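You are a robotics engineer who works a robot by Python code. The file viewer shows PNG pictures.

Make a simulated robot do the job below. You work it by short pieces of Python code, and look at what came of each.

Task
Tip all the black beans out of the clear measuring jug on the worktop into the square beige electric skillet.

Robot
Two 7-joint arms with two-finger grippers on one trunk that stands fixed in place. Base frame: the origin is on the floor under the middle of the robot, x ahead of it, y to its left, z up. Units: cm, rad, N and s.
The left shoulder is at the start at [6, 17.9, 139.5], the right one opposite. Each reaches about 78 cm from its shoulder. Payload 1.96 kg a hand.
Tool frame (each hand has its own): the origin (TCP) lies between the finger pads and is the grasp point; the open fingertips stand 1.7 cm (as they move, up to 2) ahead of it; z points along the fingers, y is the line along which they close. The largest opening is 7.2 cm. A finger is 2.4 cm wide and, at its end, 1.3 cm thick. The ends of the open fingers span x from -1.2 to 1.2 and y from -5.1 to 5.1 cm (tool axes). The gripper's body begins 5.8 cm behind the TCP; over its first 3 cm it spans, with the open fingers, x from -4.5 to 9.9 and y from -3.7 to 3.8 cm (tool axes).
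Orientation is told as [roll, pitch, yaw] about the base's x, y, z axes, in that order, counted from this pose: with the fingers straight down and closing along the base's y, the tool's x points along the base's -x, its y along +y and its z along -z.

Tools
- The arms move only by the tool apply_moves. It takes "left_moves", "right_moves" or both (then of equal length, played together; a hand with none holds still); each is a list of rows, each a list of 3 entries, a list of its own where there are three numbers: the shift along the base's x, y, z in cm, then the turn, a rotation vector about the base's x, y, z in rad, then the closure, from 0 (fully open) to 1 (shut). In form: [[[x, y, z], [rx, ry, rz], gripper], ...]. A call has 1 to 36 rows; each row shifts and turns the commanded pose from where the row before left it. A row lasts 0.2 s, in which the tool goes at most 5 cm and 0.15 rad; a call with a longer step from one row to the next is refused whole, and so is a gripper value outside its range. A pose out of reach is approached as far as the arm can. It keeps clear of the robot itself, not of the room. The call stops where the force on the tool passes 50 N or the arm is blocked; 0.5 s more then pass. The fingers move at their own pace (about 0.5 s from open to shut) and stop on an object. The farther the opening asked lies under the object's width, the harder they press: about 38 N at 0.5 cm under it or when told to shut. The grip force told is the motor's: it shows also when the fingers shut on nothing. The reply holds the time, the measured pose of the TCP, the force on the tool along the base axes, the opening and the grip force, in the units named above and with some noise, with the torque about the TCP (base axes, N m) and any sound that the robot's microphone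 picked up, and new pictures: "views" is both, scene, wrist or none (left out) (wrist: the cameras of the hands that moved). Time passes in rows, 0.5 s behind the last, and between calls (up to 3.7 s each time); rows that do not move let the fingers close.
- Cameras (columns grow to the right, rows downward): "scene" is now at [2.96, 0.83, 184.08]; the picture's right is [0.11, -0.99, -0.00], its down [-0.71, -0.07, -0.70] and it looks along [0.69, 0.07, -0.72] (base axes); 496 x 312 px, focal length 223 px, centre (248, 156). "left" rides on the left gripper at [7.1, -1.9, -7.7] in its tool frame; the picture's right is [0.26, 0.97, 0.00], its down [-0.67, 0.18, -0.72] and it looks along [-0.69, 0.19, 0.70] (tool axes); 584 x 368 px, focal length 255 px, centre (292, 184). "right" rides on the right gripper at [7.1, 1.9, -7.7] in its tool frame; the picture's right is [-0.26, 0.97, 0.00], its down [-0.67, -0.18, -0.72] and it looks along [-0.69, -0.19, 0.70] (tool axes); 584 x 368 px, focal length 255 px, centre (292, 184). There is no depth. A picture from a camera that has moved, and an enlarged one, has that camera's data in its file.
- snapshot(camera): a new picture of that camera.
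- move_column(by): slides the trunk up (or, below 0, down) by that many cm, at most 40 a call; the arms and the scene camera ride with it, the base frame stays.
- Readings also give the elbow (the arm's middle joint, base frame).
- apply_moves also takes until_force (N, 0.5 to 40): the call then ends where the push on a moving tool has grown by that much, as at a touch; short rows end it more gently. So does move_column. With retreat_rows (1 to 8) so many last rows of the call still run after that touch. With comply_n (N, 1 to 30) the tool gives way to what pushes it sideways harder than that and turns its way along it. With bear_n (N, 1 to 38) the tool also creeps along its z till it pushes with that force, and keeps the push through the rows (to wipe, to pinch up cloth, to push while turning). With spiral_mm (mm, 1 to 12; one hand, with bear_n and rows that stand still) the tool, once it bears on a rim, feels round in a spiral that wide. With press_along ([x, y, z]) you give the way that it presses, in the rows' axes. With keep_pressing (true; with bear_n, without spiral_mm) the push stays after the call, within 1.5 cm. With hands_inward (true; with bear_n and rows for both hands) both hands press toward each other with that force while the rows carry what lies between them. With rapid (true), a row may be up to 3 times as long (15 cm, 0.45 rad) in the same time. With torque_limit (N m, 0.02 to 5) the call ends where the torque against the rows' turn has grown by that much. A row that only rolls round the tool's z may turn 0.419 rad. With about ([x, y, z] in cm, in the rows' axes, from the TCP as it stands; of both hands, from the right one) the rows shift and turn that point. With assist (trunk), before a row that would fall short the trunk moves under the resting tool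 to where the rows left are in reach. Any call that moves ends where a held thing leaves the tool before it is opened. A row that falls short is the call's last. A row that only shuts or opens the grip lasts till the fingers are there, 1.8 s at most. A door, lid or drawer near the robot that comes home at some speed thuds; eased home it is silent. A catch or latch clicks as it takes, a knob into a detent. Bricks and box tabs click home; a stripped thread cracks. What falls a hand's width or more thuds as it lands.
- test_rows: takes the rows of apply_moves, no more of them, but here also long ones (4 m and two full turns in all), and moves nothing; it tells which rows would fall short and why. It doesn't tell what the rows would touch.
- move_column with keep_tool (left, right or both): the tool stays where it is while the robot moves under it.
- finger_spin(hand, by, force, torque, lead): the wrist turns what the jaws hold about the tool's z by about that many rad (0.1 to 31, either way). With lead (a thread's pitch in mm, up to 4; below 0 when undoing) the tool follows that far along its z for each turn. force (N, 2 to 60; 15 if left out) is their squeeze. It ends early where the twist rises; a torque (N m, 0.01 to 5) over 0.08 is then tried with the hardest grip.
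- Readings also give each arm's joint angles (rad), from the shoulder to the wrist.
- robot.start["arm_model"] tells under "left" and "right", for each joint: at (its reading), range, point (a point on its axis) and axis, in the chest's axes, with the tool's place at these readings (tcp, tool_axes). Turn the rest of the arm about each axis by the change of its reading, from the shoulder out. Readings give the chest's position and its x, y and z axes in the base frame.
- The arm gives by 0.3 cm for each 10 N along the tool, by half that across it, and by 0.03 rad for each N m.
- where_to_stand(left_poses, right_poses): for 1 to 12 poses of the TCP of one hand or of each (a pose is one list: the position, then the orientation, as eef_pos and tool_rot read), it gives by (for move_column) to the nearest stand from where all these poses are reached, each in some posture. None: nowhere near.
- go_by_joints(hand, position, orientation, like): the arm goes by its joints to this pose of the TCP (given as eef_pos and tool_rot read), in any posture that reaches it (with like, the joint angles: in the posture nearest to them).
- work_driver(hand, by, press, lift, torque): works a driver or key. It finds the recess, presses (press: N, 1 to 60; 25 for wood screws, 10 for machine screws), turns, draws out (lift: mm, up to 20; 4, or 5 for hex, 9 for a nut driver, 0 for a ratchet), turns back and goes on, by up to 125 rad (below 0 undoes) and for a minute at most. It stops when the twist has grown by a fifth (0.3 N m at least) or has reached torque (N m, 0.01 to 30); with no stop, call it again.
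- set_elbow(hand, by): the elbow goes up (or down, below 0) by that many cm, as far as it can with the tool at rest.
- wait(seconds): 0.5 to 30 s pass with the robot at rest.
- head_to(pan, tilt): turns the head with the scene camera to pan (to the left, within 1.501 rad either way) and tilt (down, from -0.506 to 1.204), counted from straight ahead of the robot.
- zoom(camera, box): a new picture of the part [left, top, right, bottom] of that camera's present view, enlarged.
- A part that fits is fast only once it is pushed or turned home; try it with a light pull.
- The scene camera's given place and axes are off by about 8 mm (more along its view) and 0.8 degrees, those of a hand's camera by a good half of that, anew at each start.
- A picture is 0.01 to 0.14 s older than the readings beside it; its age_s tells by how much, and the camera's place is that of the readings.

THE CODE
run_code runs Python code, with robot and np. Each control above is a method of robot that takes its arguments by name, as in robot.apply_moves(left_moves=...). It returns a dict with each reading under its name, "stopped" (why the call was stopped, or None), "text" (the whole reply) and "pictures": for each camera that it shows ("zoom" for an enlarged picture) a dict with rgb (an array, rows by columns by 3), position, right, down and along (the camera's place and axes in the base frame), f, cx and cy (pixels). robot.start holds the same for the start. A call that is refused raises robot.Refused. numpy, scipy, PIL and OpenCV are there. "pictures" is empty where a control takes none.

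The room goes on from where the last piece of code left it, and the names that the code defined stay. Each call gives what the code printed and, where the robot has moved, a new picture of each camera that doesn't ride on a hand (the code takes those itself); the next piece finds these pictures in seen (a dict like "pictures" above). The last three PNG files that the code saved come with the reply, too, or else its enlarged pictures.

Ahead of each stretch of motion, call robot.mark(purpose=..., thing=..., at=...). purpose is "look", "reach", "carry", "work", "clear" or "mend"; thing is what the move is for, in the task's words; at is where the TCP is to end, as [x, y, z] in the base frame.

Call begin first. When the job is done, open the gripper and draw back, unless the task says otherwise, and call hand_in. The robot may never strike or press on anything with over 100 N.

Request:
begin()

```text
The code runs in /workdir/runs/start0.
clock: 0.0
left_eef_pos: [33.47, 6.66, 131.67]
left_tool_rot: [0.0, 0.002, 0.0]
left_wrist_force: [0.5, 0.1, 0.0]
left_ft_torque: [0.04, -0.03, 0.0]
left_width: 7.2
left_grip_force: 0.0
left_joint angles: [-0.318, -0.04, 0.068, 2.255, 0.003, 0.927, 0.384]
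left_elbow: [7.94, 16.97, 166.67]
right_eef_pos: [36.06, -29.13, 125.62]
right_tool_rot: [0.0, 0.001, 0.0]
right_wrist_force: [-0.2, 0.2, -0.5]
right_ft_torque: [0.01, -0.03, -0.02]
right_width: 7.21
right_grip_force: 0.0
right_joint angles: [0.391, 0.187, 0.033, 2.217, -0.009, 0.738, -0.353]
right_elbow: [13.63, -21.18, 165.42]
trunk travel left (down, up): [-94.0, 5.0]
chest position: [0.06, -0.03, 139.31]
chest axes: [[1.0, 0.0, -0.0011], [0.0, 1.0, 0.0005], [0.0011, -0.0005, 1.0]]
head pan, tilt: [0.105, 0.798]
at 0 s; pictures: scene
```

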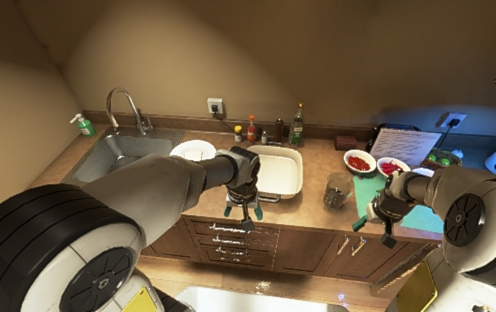

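```python
from PIL import Image
print(robot.start.keys())
print(robot.start['arm_model'])
def save(p,name,scale=1):
    im=Image.fromarray(np.asarray(p['rgb']).astype(np.uint8))
    if scale!=1: im=im.resize((int(im.width*scale),int(im.height*scale)),Image.LANCZOS)
    im.save(name)
def info(p): print({k:(np.round(v,4).tolist() if k!='rgb' else np.shape(v)) for k,v in p.items()})
s0=robot.start['pictures']['scene']; info(s0)
z1=robot.zoom(camera='scene',box=[220,120,380,230])['pictures']['zoom']; info(z1); save(z1,'z1.png',2)
z2=robot.zoom(camera='scene',box=[300,160,383,222])['pictures']['zoom']; info(z2); save(z2,'z2.png',2)
r0=robot.snapshot(camera='right')['pictures']['right']; info(r0); save(r0,'r0.png',2)
```

```text
dict_keys(['stopped', 'text', 'clock', 'left_eef_pos', 'left_tool_rot', 'left_wrist_force', 'left_ft_torque', 'left_width', 'left_grip_force', 'left_joint angles', 'left_elbow', 'right_eef_pos', 'right_tool_rot', 'right_wrist_force', 'right_ft_torque', 'right_width', 'right_grip_force', 'right_joint angles', 'right_elbow', 'trunk travel left (down, up)', 'chest position', 'chest axes', 'head pan, tilt', 'pictures', 'arm_model'])
{'left': {'at': [-0.31782, -0.04102, 0.06824, 2.25497, 0.00332, 0.92764, 0.38397], 'range': [[-2.25147, 2.25147], [-0.31416, 2.70526], [-2.56563, 2.56563], [0.03491, 2.56563], [-2.86234, 2.86234], [-2.00713, 0.95993], [-3.00197, 3.00197]], 'point': [[5.86, 17.92, -9.96], [5.85, 17.93, 0.04], [5.53, 18.04, 8.13], [7.97, 16.99, 27.15], [17.32, 13.2, 23.92], [33.13, 6.81, 11.17], [33.14, 6.81, 4.17]], 'axis': [[-0.0011, 0.0005, 1.0], [0.3125, 0.9499, -0.0002], [0.04, -0.0133, -0.9991], [0.3764, 0.9264, 0.0027], [-0.7425, 0.3, 0.5989], [0.3745, 0.9272, 0.0], [-0.001, 0.0004, 1.0]], 'slides': [False, False, False, False, False, False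, False], 'tcp': [33.15, 6.8, -7.63], 'tool_axes': [[-1.0, 0.0, -0.001], [0.0, 1.0, -0.0004], [0.001, -0.0004, -1.0]]}, 'right': {'at': [0.39183, 0.18658, 0.03334, 2.21709, -0.00942, 0.7381, -0.35221], 'range': [[-2.25147, 2.25147], [-0.31416, 2.70526], [-2.56563, 2.56563], [0.03491, 2.56563], [-2.86234, 2.86234], [-2.00713, 0.95993], [-3.00197, 3.00197]], 'point': [[5.86, -17.79, -9.95], [5.85, -17.78, 0.05], [7.23, -18.35, 8.01], [13.63, -20.87, 25.95], [22.35, -24.11, 20.87], [35.81, -29.06, 5.14], [35.82, -29.06, -1.86]], 'axis': [[0.0011, -0.0005, -1.0], [0.3819, 0.9242, -0.0001], [0.1704, -0.0703, 0.9829], [0.3514, 0.9362, 0.0061], [0.6323, -0.2325, -0.739], [0.3448, 0.9387, -0.0003], [0.0009, -0.0007, -1.0]], 'slides': [False, False, False, False, False, False, False], 'tcp': [35.83, -29.07, -13.66], 'tool_axes': [[-1.0, -0.0001, -0.0009], [-0.0001, 1.0, -0.0007], [0.0009, -0.0007, -1.0]]}}
{'position': [2.96, 0.83, 184.08], 'right': [0.1053, -0.9944, -0.0006], 'down': [-0.7123, -0.075, -0.6978], 'along': [0.6939, 0.074, -0.7163], 'f': 223.3, 'cx': 248.0, 'cy': 156.0, 'age_s': 0.032, 'rgb': (312, 496, 3)}
{'position': [2.96, 0.83, 184.08], 'right': [0.1053, -0.9944, -0.0006], 'down': [-0.7123, -0.075, -0.6978], 'along': [0.6939, 0.074, -0.7163], 'f': 633.5, 'cx': 100.5, 'cy': 102.1, 'age_s': 0.032, 'rgb': (312, 496, 3)}
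{'position': [2.96, 0.83, 184.08], 'right': [0.1053, -0.9944, -0.0006], 'down': [-0.7123, -0.075, -0.6978], 'along': [0.6939, 0.074, -0.7163], 'f': 1123.9, 'cx': -222.5, 'cy': -20.1, 'age_s': 0.032, 'rgb': (312, 496, 3)}
{'position': [28.96, -27.23, 133.33], 'right': [0.2621, 0.9651, -0.0004], 'down': [0.6754, -0.183, 0.7144], 'along': [0.6894, -0.1875, -0.6997], 'f': 255.3, 'cx': 292.0, 'cy': 184.0, 'age_s': 0.013, 'rgb': (368, 584, 3)}
at 0 s; pictures: z1.png, z2.png, r0.png
```

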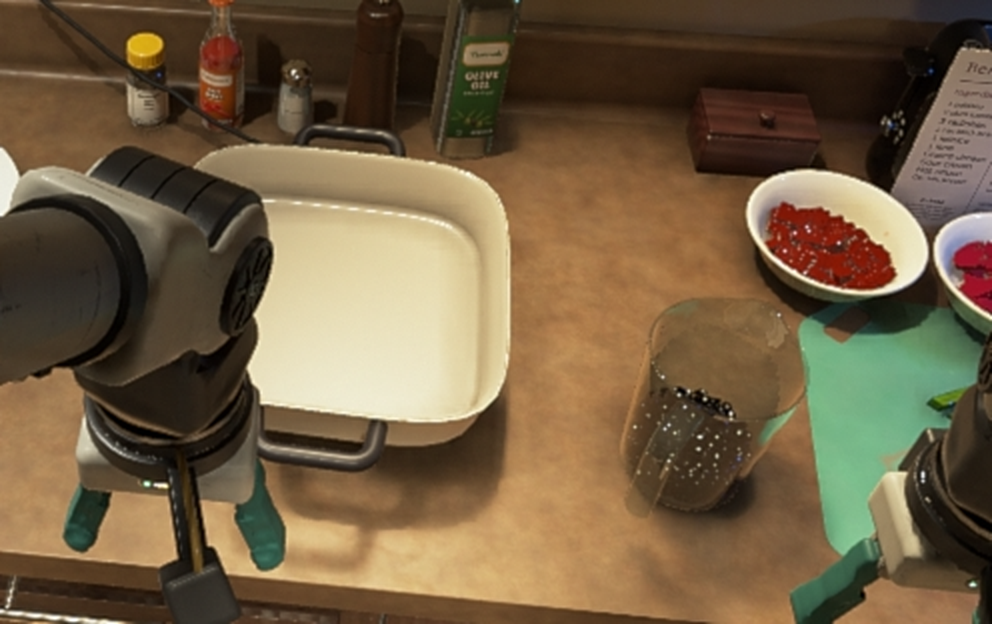

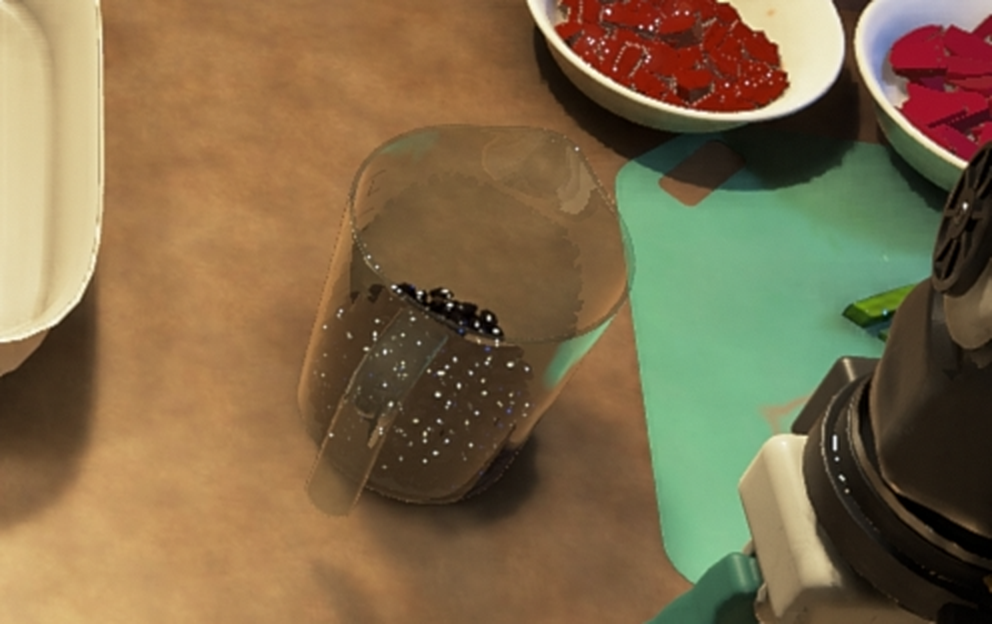

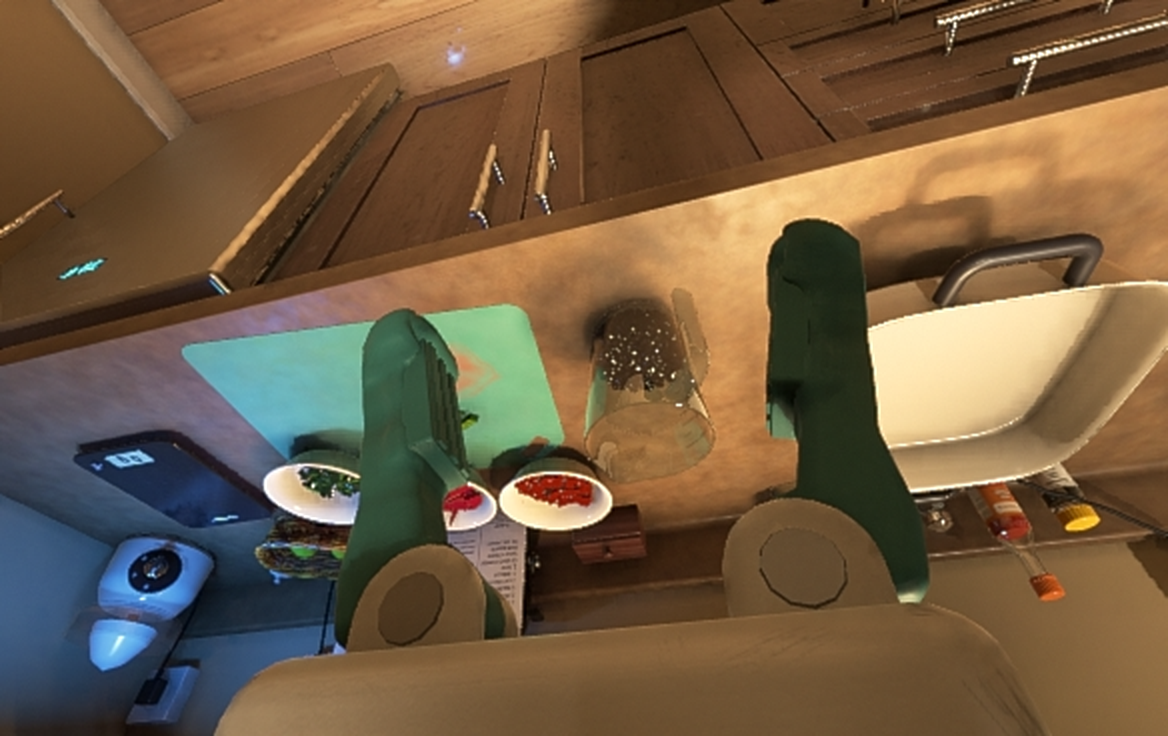

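```python
l0=robot.snapshot(camera='left')['pictures']['left']; info(l0); save(l0,'l0.png',2)
zr=robot.zoom(camera='right',box=[245,135,415,247])['pictures']['zoom']; info(zr); save(zr,'zr.png',2)
save(robot.snapshot(camera='scene')['pictures']['scene'],'s.png',2.5)
```

```text
{'position': [26.27, 4.74, 139.43], 'right': [-0.2604, 0.9655, 0.0011], 'down': [0.6757, 0.1814, 0.7144], 'along': [0.6896, 0.1869, -0.6997], 'f': 255.3, 'cx': 292.0, 'cy': 184.0, 'age_s': 0.028, 'rgb': (368, 584, 3)}
{'position': [28.96, -27.23, 133.33], 'right': [0.2621, 0.9651, -0.0004], 'down': [0.6754, -0.183, 0.7144], 'along': [0.6894, -0.1875, -0.6997], 'f': 838.8, 'cx': 167.1, 'cy': 161.0, 'age_s': 0.013, 'rgb': (368, 584, 3)}
at 0 s; pictures: l0.png, zr.png, s.png
```

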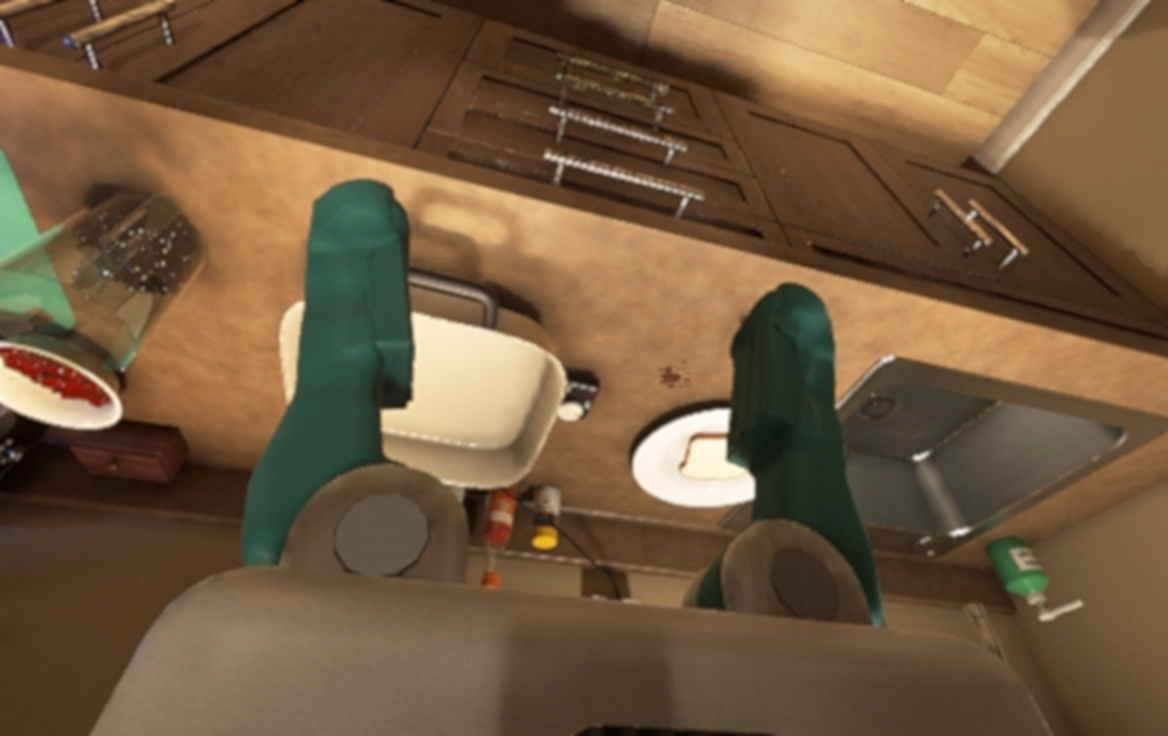

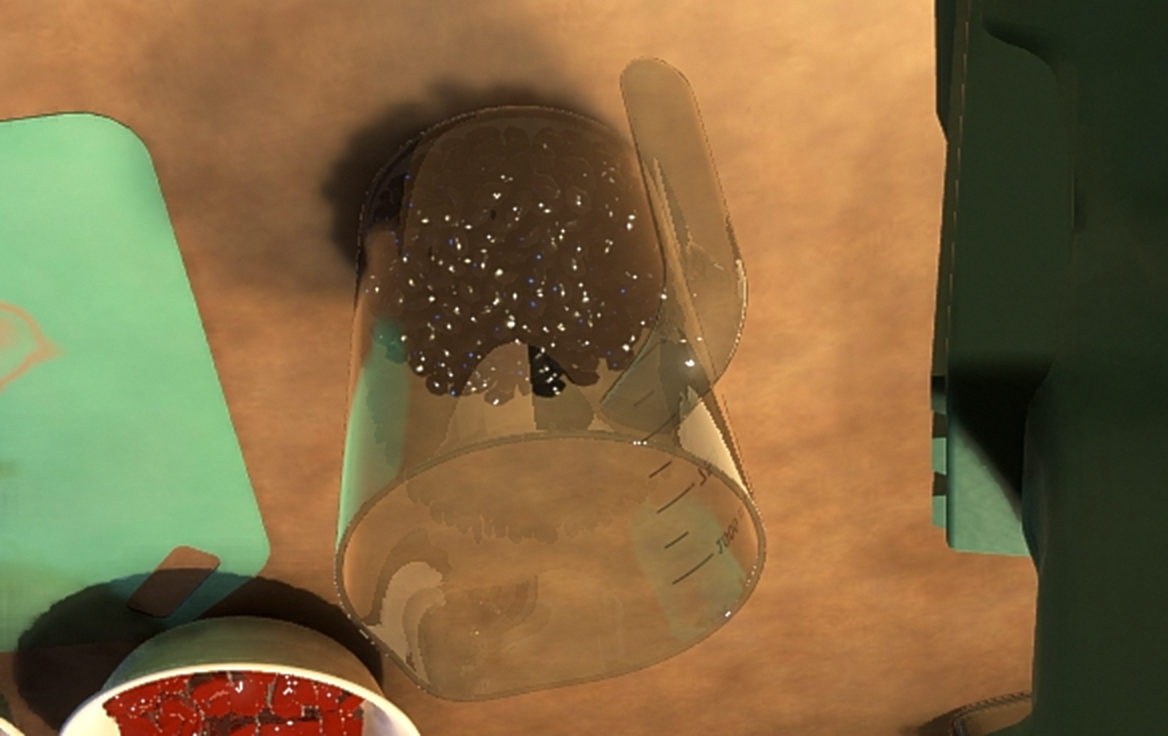

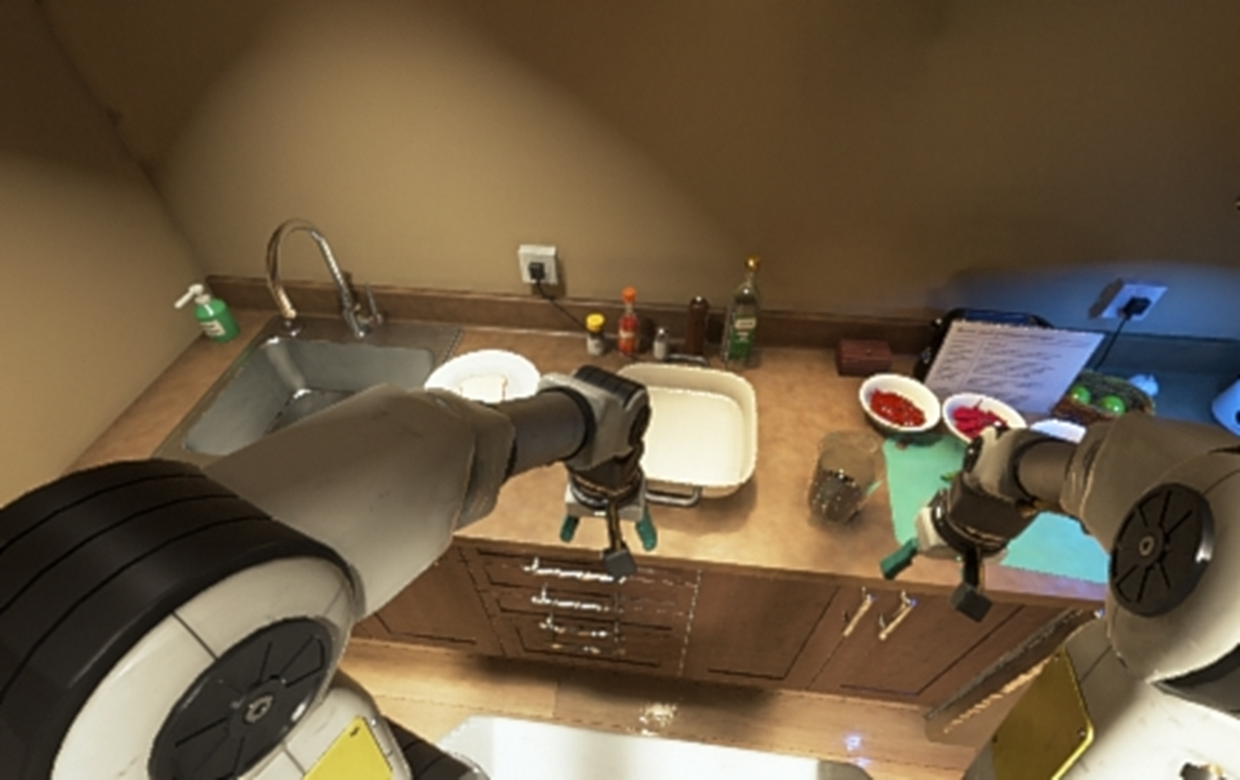

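```python
def ray(p,u,v,sc=1):
    u=u/sc; v=v/sc
    d=np.array(p['along'])+np.array(p['right'])*(u-p['cx'])/p['f']+np.array(p['down'])*(v-p['cy'])/p['f']
    return np.array(p['position'],float),d/np.linalg.norm(d)
def tri(*rays):
    A=np.zeros((3,3));b=np.zeros(3)
    for o,d in rays:
        M=np.eye(3)-np.outer(d,d);A+=M;b+=M@o
    x=np.linalg.solve(A,b)
    return np.round(x,2),[round(float(np.linalg.norm(np.cross(x-o,d))),2) for o,d in rays]
def atz(r,z):
    o,d=r; return np.round(o+d*(z-o[2])/d[2],2)
def proj(p,X,sc=1):
    X=np.atleast_2d(X)-np.array(p['position'])
    z=X@np.array(p['along'])
    return np.stack([p['cx']+p['f']*(X@np.array(p['right']))/z,p['cy']+p['f']*(X@np.array(p['down']))/z],1)*sc
print('board slot',tri(ray(z2,702,173,2),ray(zr,174,581,2)))
print('handle tip',tri(ray(z2,327,512,2),ray(zr,648,60,2)))
print('spout',tri(ray(z2,560,133,2),ray(zr,440,696,2)))
print('handle attach',tri(ray(z2,430,320,2),ray(zr,635,425,2)))
print('box knob',tri(ray(z1,767,120,2),ray(r0,606,552,2),ray(l0,113,465,2)))
print('yellow cap',tri(ray(z1,146,43,2),ray(r0,1080,521,2),ray(l0,545,542,2)))
zl=robot.zoom(camera='left',box=[0,85,170,197])['pictures']['zoom']; info(zl); save(zl,'zl.png',2)
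zr2=robot.zoom(camera='right',box=[380,105,584,260])['pictures']['zoom']; info(zr2); save(zr2,'zr2.png',2)
zl2=robot.zoom(camera='left',box=[120,125,320,255])['pictures']['zoom']; info(zl2); save(zl2,'zl2.png',2)
```

```text
board slot (array([ 80.23, -48.51,  94.56]), [0.91, 0.91])
handle tip (array([ 55.77, -26.38,  99.26]), [0.19, 0.19])
spout (array([ 70.76, -35.91, 107.42]), [0.67, 0.67])
handle attach (array([ 59.34, -28.53, 108.22]), [0.49, 0.49])
box knob (array([103.79, -44.73,  98.25]), [1.12, 0.69, 0.47])
yellow cap (array([104.91,  18.5 , 101.43]), [1.16, 0.36, 0.87])
{'position': [26.27, 4.74, 139.43], 'right': [-0.2604, 0.9655, 0.0011], 'down': [0.6757, 0.1814, 0.7144], 'along': [0.6896, 0.1869, -0.6997], 'f': 838.8, 'cx': 959.4, 'cy': 325.3, 'age_s': 0.028, 'rgb': (368, 584, 3)}
{'position': [28.96, -27.23, 133.33], 'right': [0.2621, 0.9651, -0.0004], 'down': [0.6754, -0.183, 0.7144], 'along': [0.6894, -0.1875, -0.6997], 'f': 606.1, 'cx': -109.3, 'cy': 187.6, 'age_s': 0.013, 'rgb': (368, 584, 3)}
{'position': [26.27, 4.74, 139.43], 'right': [-0.2604, 0.9655, 0.0011], 'down': [0.6757, 0.1814, 0.7144], 'along': [0.6896, 0.1869, -0.6997], 'f': 722.7, 'cx': 495.8, 'cy': 167.0, 'age_s': 0.028, 'rgb': (368, 584, 3)}
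at 0 s; pictures: zl.png, zr2.png, zl2.png
```

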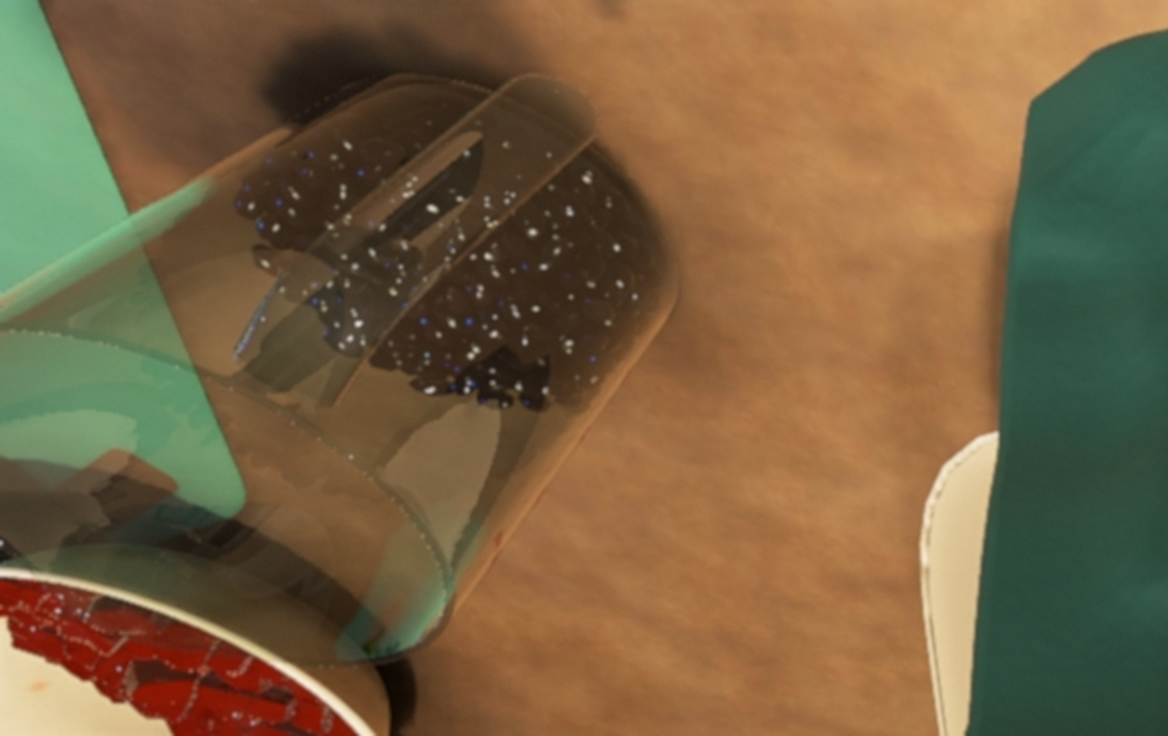

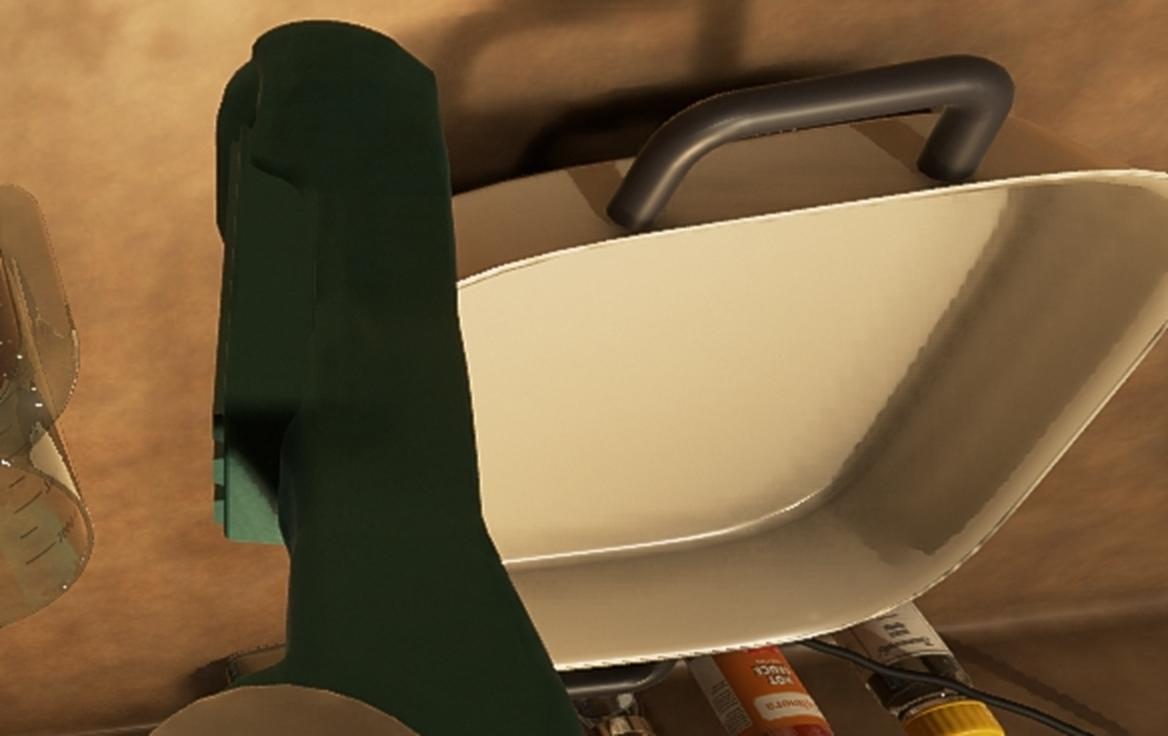

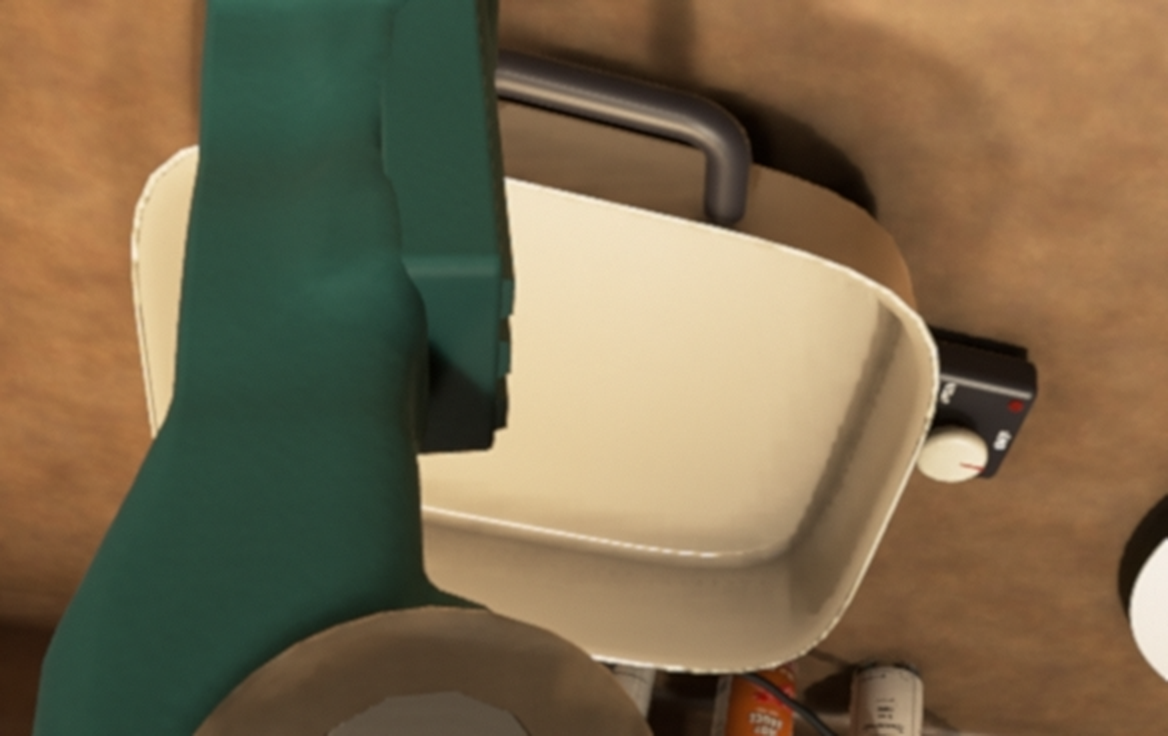

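```python
def Z(cam,box): return robot.zoom(camera=cam,box=box)['pictures']['zoom']
def mosaic(ps,name,cols=2):
    W=max(p['rgb'].shape[1] for p in ps);H=max(p['rgb'].shape[0] for p in ps)
    rows=(len(ps)+cols-1)//cols
    im=Image.new('RGB',(600*cols,400*rows))
    for i,p in enumerate(ps): im.paste(Image.fromarray(np.asarray(p['rgb']).astype(np.uint8)),(600*(i%cols),400*(i//cols)))
    im.save(name)
a1=Z('scene',[222,100,312,157]);a2=Z('right',[450,230,570,306]);a3=Z('left',[205,230,325,306])
mosaic([a1,a2,a3],'m1.png')
b1=Z('scene',[310,220,400,277]);b2=Z('right',[200,45,320,121]);b3=Z('left',[0,0,120,76])
mosaic([b1,b2,b3],'m2.png')
c1=Z('scene',[200,190,300,253]);c2=Z('right',[400,0,584,116]);c3=Z('left',[195,20,365,127])
mosaic([c1,c2,c3],'m3.png')
```

```text
at 0 s; pictures: m1.png, m2.png, m3.png
```

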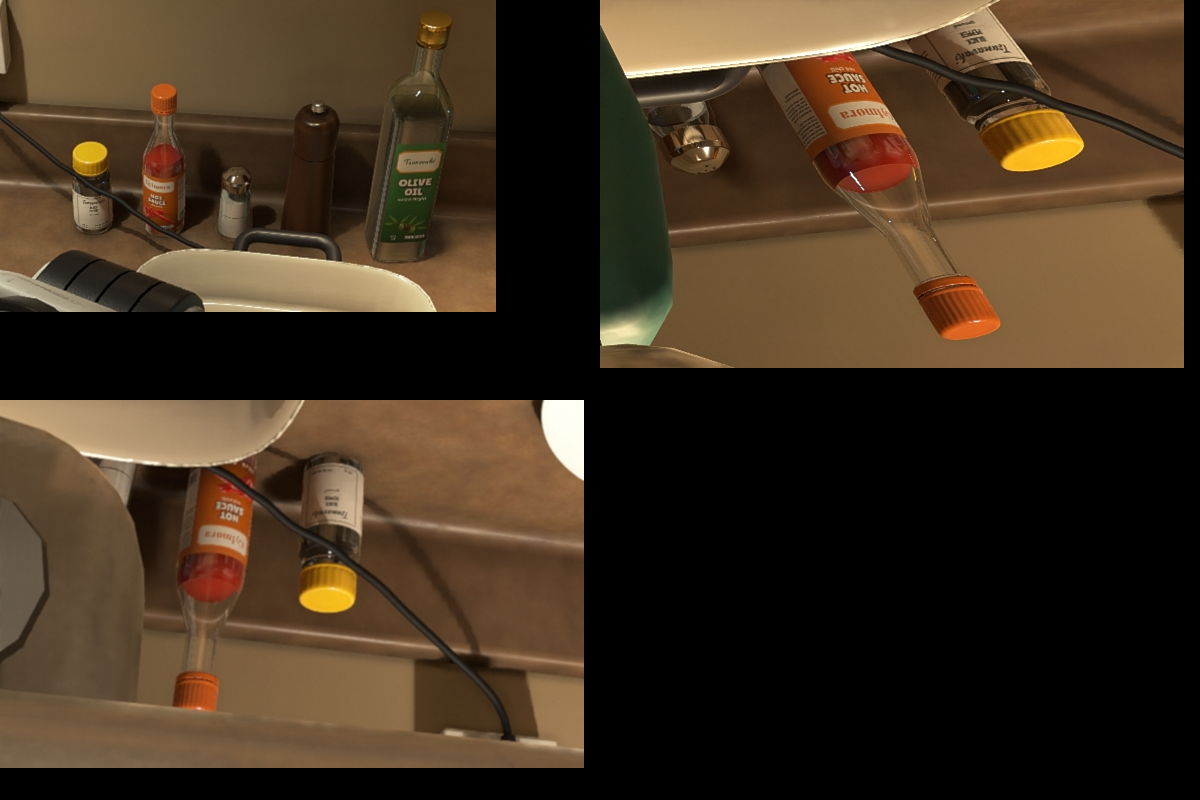

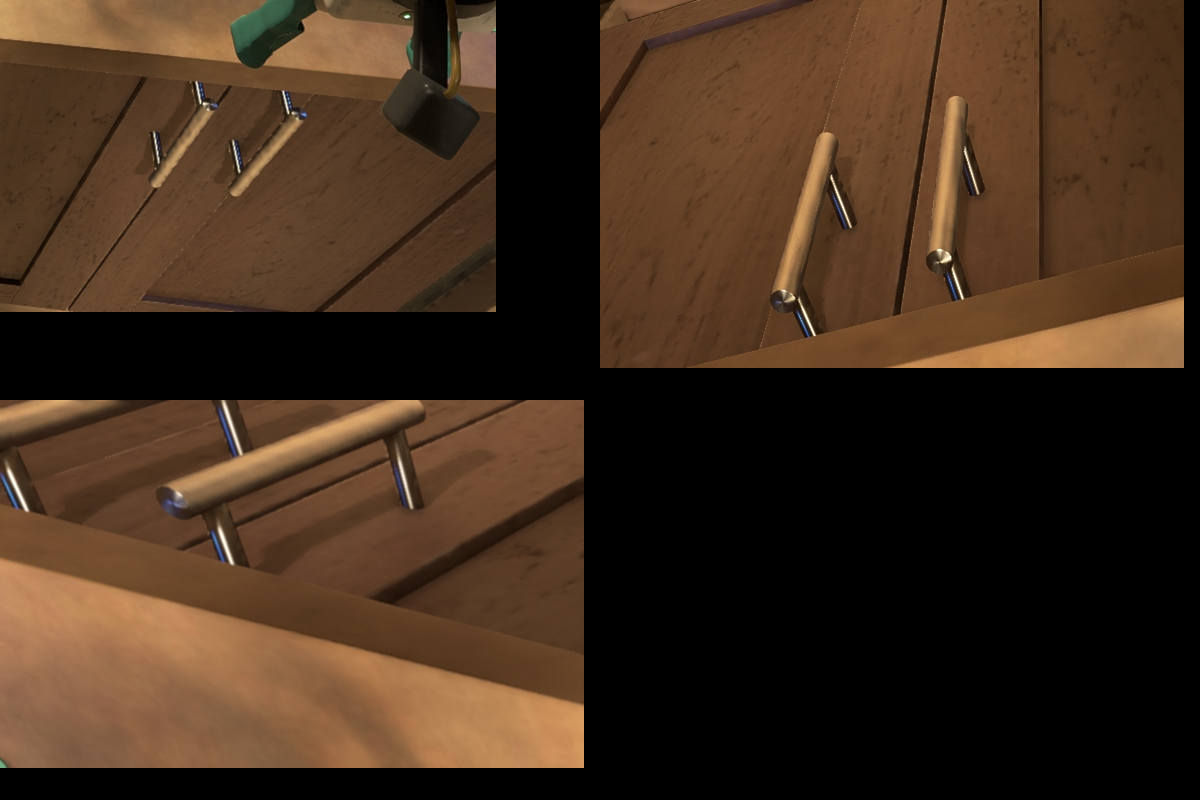

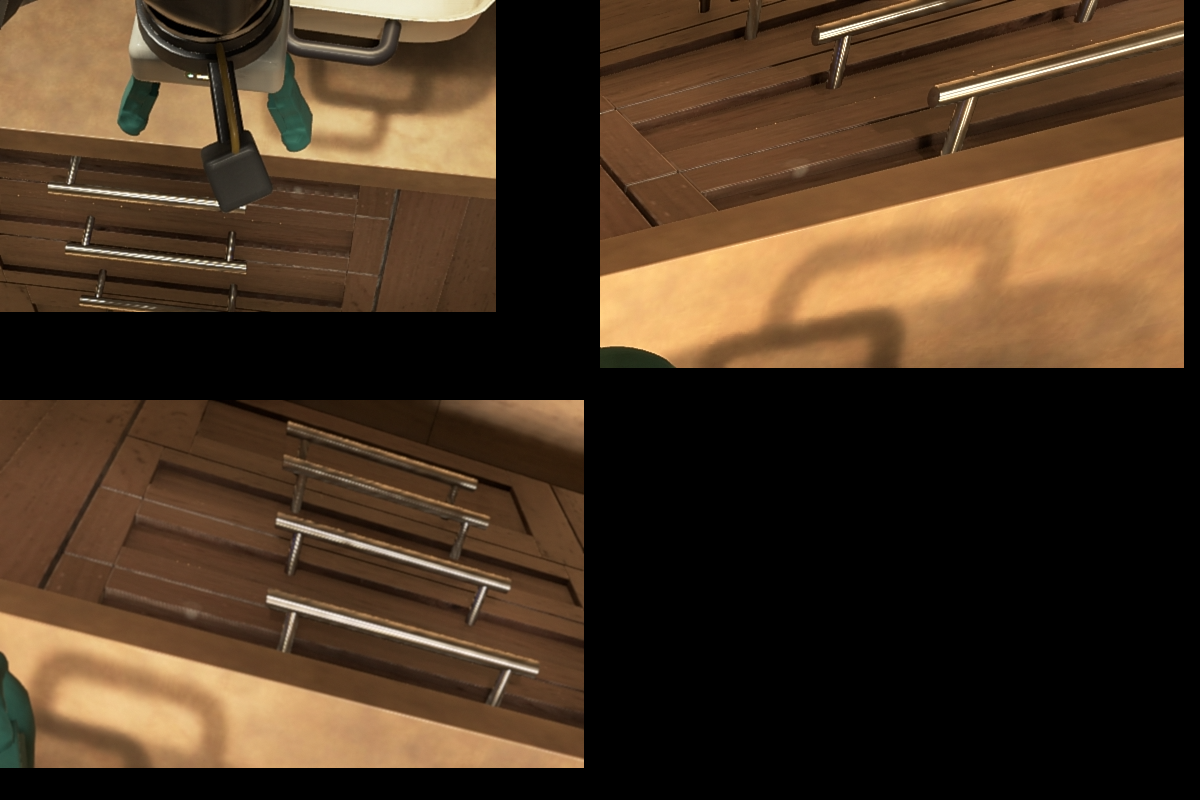

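```python
from scipy.optimize import least_squares
from scipy.spatial.transform import Rotation as Rot
def corr(p,c):
    q=dict(p); B=np.array([p['right'],p['down'],p['along']]).T
    B2=B@Rot.from_rotvec(c[3:]).as_matrix()
    q['position']=np.array(p['position'])+B@c[:3]
    q['right'],q['down'],q['along']=B2.T
    return q
obs={
 'ycap':[(0,a1,90.5,152.5),(1,a2,442,153),(2,a3,327,198)],
 'ocap':[(0,a1,163,91),(1,a2,371,328)],
 'dh1':[(0,b1,210,104),(1,b2,339,261),(2,b3,173,102)],
 'dh2':[(0,b1,299.5,115),(1,b2,183,301)],
 'dh1post':[(0,b1,154,133),(1,b2,377,192),(2,b3,414,106)],
 'dr2R':[(0,c1,246,268),(1,c2,216,35),(2,c3,277,120)],
 'dr2L':[(0,c1,66,249),(2,c3,510,184.5)],
 'dr1L':[(0,c1,48,189),(2,c3,538,267.5)],
 'dr1R':[(1,c2,333,96),(2,c3,267,198)],
 'slotnear':[(0,z2,693/2,207/2),(1,zr,181/2,545/2),(2,zl,118/2,449/2)],
 'slotleft':[(0,z2,658/2,180/2),(1,zr,221/2,562/2),(2,zl,180/2,485/2)],
 'knob':[(0,z1,767/2,120/2),(1,r0,606/2,552/2),(2,l0,113/2,465/2)],
}
names=list(obs)
X0=np.array([tri(*[ray(p,u,v) for c,p,u,v in obs[n]])[0] for n in names])
sig=np.array([[.5,.5,.8,.009,.009,.009],[.3,.3,.45,.005,.005,.005],[.3,.3,.45,.005,.005,.005]])
def res(x):
    C=x[:18].reshape(3,6);X=x[18:].reshape(-1,3);r=list((C/sig).ravel())
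    for n,Xi in zip(names,X):
        for c,p,u,v in obs[n]:
            r+=list((proj(corr(p,C[c]),Xi)[0]-[u,v])/p['f']/(0.0012 if n!='knob' else .003))
    return np.array(r)
sol=least_squares(res,np.r_[np.zeros(18),X0.ravel()])
C=sol.x[:18].reshape(3,6);print(np.round(C,4),sol.cost)
for n,X in zip(names,sol.x[18:].reshape(-1,3)):print(n,np.round(X,2))
S=lambda p:corr(p,C[0]);R_=lambda p:corr(p,C[1]);L=lambda p:corr(p,C[2])
print('handle tip',tri(ray(S(z2),327,512,2),ray(R_(zr),648,60,2),ray(L(zl),565,87,2)))
print('spout',tri(ray(S(z2),560,133,2),ray(R_(zr),440,696,2)))
print('handle attach R',tri(ray(S(z2),448,331,2),ray(R_(zr),598,412,2),ray(L(zl),235,362,2)))
print('handle attach L',tri(ray(S(z2),405,307,2),ray(R_(zr),665,440,2),ray(L(zl),332,407,2)))
print('skillet handle L',tri(ray(R_(zr2),945,168,2),ray(L(zl2),724,210,2)))
```

```text
[[-3.162e-01 -6.100e-03  1.220e-01 -5.000e-04 -1.150e-02  7.000e-04]
 [-1.171e-01 -1.585e-01 -4.309e-01  9.000e-04 -1.000e-03  4.000e-04]
 [-1.342e-01  1.619e-01  4.042e-01 -1.500e-03  4.000e-04 -2.200e-03]] 4.508292066846732
ycap [105.53  19.4  101.1 ]
ocap [106.13  11.57 109.35]
dh1 [ 51.86 -38.44  83.78]
dh2 [ 51.82 -45.67  83.76]
dh1post [ 55.63 -38.54  68.97]
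dr2R [51.97  6.98 66.1 ]
dr2L [51.62 26.52 66.72]
dr1L [52.02 26.85 79.96]
dr1R [52.1   6.98 80.27]
slotnear [ 80.68 -48.05  91.69]
slotleft [ 82.29 -46.82  91.57]
knob [104.23 -44.21  97.99]
handle tip (array([ 58.72, -26.26,  94.74]), [0.04, 0.02, 0.03])
spout (array([ 72.82, -35.89, 105.45]), [0.07, 0.07])
handle attach R (array([ 61.67, -29.26, 104.9 ]), [0.03, 0.03, 0.04])
handle attach L (array([ 62.88, -27.68, 104.87]), [0.12, 0.22, 0.14])
skillet handle L (array([62.33,  4.35, 99.66]), [0.1, 0.1])
at 0 s; pictures: none, as the robot has not moved
```

```python
rimobs=[(S(z2),[(350,210),(357,182),(375,152),(352,235),(370,270),(400,297),(450,325),(520,343),(570,338),(610,318),(630,285),(632,250)]),
(R_(zr),[(338,570),(352,525),(400,478),(470,445),(550,433),(640,443),(720,475),(760,520),(764,560),(730,613),(680,646)]),
(L(zl),[(0,330),(100,340),(220,378),(350,457),(430,545),(447,600),(420,642),(370,660)])]
def atz2(r,z):
    o,d=r; return o+d*(z-o[2])/d[2]
def rr(x): return [np.linalg.norm(atz2(ray(p,u,v,2),x[2])[:2]-x[:2])-x[3] for p,uv in rimobs for u,v in uv]
s=least_squares(rr,[66,-32,106,5.5]);print(s.x,np.round(s.fun,2));rim=s.x
bo=[(S(z2),[(380,492),(430,503),(480,490),(303,420),(320,450)]),(R_(zr),[(375,180),(440,122),(520,105),(600,122)]),(L(zl),[(410,74),(480,85),(620,170),(675,260)])]
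def rr2(x): return [np.linalg.norm(atz2(ray(p,u,v,2),x[0])[:2]-rim[:2])-x[1] for p,uv in bo for u,v in uv]
s=least_squares(rr2,[91,5]);print(s.x,np.round(s.fun,2))
# skillet rim: rounded square
so=[(S(z1),[(200,165),(240,147),(330,150),(430,162),(480,178),(503,210),(510,280),(507,360),(490,405),(440,422),(350,416),(270,406)]),
(R_(zr2),[(460,285),(550,254),(700,222),(900,195),(1100,172),(1160,330),(1060,455),(960,565),(880,618),(750,648),(570,668)]),
(L(zl2),[(190,148),(150,180),(133,250),(150,420),(520,180),(700,220),(850,270),(925,330),(935,400),(880,540),(830,635),(750,671),(620,662)])]
def rr3(x):
    o=[]
    for p,uv in so:
        for u,v in uv:
            q=atz2(ray(p,u,v,2),x[2])[:2]-x[:2]
            c,s_=np.cos(x[5]),np.sin(x[5]);q=np.abs([c*q[0]+s_*q[1],-s_*q[0]+c*q[1]])-(np.array([x[3],x[6]])-x[4])
            o.append(np.linalg.norm(np.maximum(q,0))+min(max(q),0)-x[4])
    return o
s=least_squares(rr3,[77,-1,101,15,5,0,15]);print(np.round(s.x,3),np.round(s.fun,2));sk=s.x
h1=Z('scene',[318,184,348,212]);h2=Z('right',[320,140,370,204]);h3=Z('left',[25,90,95,150])
mosaic([h1,h2,h3],'m1.png')
```

```text
[ 66.32696137 -31.4392399  106.07260439   5.78331029] [ 0.03 -0.1   0.    0.17  0.23  0.1  -0.01  0.05  0.06  0.12  0.08  0.09
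  0.02 -0.03 -0.07 -0.04 -0.12 -0.23 -0.12  0.01  0.05 -0.04 -0.13 -0.14
 -0.08  0.06  0.04  0.01  0.04 -0.02 -0.05]
[91.77942201  4.83407439] [-0.08 -0.01  0.01 -0.01 -0.01  0.05 -0.01 -0.07 -0.04  0.03  0.08  0.05
  0.01]
[ 7.64830e+01 -1.40600e+00  1.01089e+02  1.48640e+01  7.35500e+00
 -4.90000e-02  1.48310e+01] [-0.19 -0.18  0.13 -0.09  0.21 -0.14  0.16 -0.13  0.25 -0.02  0.22  0.25
 -0.37 -0.34  0.06 -0.13 -0.38 -0.12 -0.06 -0.33  0.25 -0.11  0.    0.07
 -0.04 -0.13  0.1   0.15  0.25 -0.05  0.18  0.03  0.27  0.15  0.13 -0.06]
at 0 s; pictures: m1.png
```

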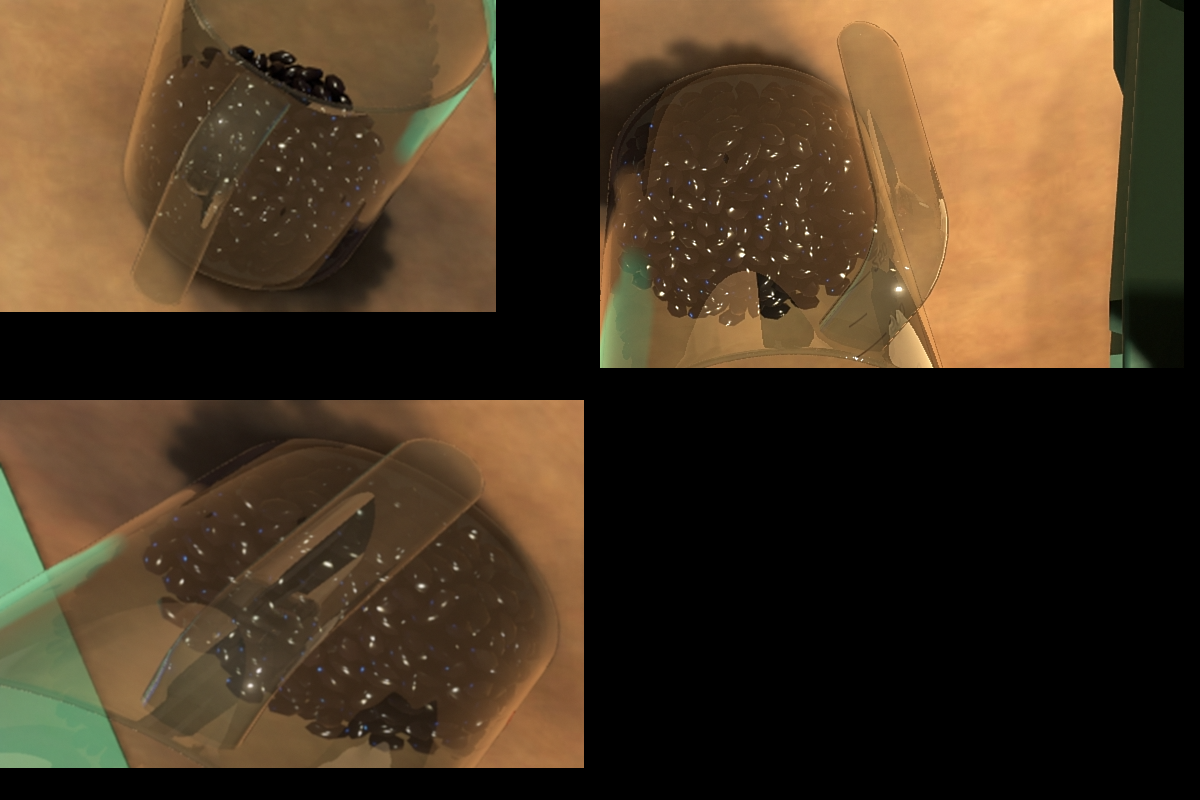

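```python
import cv2
jc=np.array([66.33,-31.44,0]);ya=np.radians(-34.6)
es=np.array([np.cos(ya),np.sin(ya),0]);et=np.array([-np.sin(ya),np.cos(ya),0]);ez=np.array([0,0,1.])
def onplane(r,t):
    o,d=r;k=(t-(o-jc)@et)/(d@et);X=o+k*d;return np.round([-(X-jc)@es,X[2]],2)
# left side of handle (t=+1) outer silhouette in right cam; right side (t=-1) inner silhouette
print('outer',[onplane(ray(R_(h2),u-600,v),0.9).tolist() for u,v in [(900,52),(920,115),(940,180),(948,225),(940,270),(920,310),(885,350)]])
print('inner',[onplane(ray(R_(h2),u-600,v),-0.9).tolist() for u,v in [(838,42),(850,100),(865,160),(877,215),(865,258),(840,292),(820,322)]])
print('left cam L edge',[onplane(ray(L(h3),u,v-400),1.0).tolist() for u,v in [(482,497),(400,565),(330,628),(270,700),(235,748)]])
print('left cam R edge',[onplane(ray(L(h3),u,v-400),-1.0).tolist() for u,v in [(400,445),(320,508),(240,574),(185,630),(142,700)]])
def overlay(p,lines,name,sc=2):
    im=cv2.resize(np.asarray(p['rgb']).astype(np.uint8),None,fx=sc,fy=sc,interpolation=cv2.INTER_CUBIC)
    for ln in lines:
        cv2.polylines(im,[np.round(proj(p,np.array(ln),sc)).astype(np.int32)],False,(0,255,255),1,cv2.LINE_AA)
    Image.fromarray(im).save(name)
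outer=[(5.2,105.0),(7.5,104.9),(8.8,104.3),(9.5,102.8),(9.5,94.9)];inner=[(5.2,104.0),(7.3,103.9),(8.1,103.5),(8.5,102.6),(8.5,94.9)]
HL=[[jc-es*r+et*t+ez*z for r,z in pr] for pr in (outer,inner) for t in (-1,1)]
overlay(S(h1),HL,'o1.png');overlay(R_(h2),HL,'o2.png');overlay(L(h3),HL,'o3.png')
# skillet floor, worktop edge
for z in (93,94,95,96): print(z,atz(ray(S(z1),340,205,2),z),atz(ray(R_(zr2),600,552,2),z),atz(ray(L(zl2),520,523,2),z))
for z in (90.5,91,91.5,92): print(z,atz(ray(S(c1),400,168),z),atz(ray(R_(c2),100,251),z),atz(ray(L(c3),20,219),z))
```

```text
outer [[9.59, 96.27], [9.81, 99.61], [9.99, 102.67], [9.86, 104.38], [9.07, 105.4], [7.79, 105.8], [5.75, 105.62]]
inner [[8.95, 95.75], [8.99, 98.69], [9.16, 101.61], [9.21, 103.97], [8.25, 104.77], [6.7, 104.71], [5.38, 104.75]]
left cam L edge [[6.91, 93.4], [7.79, 98.42], [7.85, 101.79], [5.73, 103.28], [3.71, 103.76]]
left cam R edge [[8.76, 95.28], [8.96, 99.23], [8.89, 102.6], [7.92, 104.29], [4.77, 104.55]]
93 [92.27 -1.84 93.  ] [94.02  2.4  93.  ] [92.78 -3.18 93.  ]
94 [91.29 -1.81 94.  ] [92.4   1.67 94.  ] [91.35 -3.01 94.  ]
95 [90.3  -1.77 95.  ] [90.79  0.94 95.  ] [89.92 -2.84 95.  ]
96 [89.32 -1.74 96.  ] [89.17  0.2  96.  ] [88.49 -2.67 96.  ]
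90.5 [52.48 -7.15 90.5 ] [52.52 -9.32 90.5 ] [52.54 -6.68 90.5 ]
91 [52.22 -7.11 91.  ] [52.24 -9.52 91.  ] [52.28 -6.57 91.  ]
91.5 [51.95 -7.06 91.5 ] [51.96 -9.73 91.5 ] [52.01 -6.45 91.5 ]
92 [51.69 -7.02 92.  ] [51.68 -9.94 92.  ] [51.75 -6.33 92.  ]
at 0 s; pictures: o1.png, o2.png, o3.png
```

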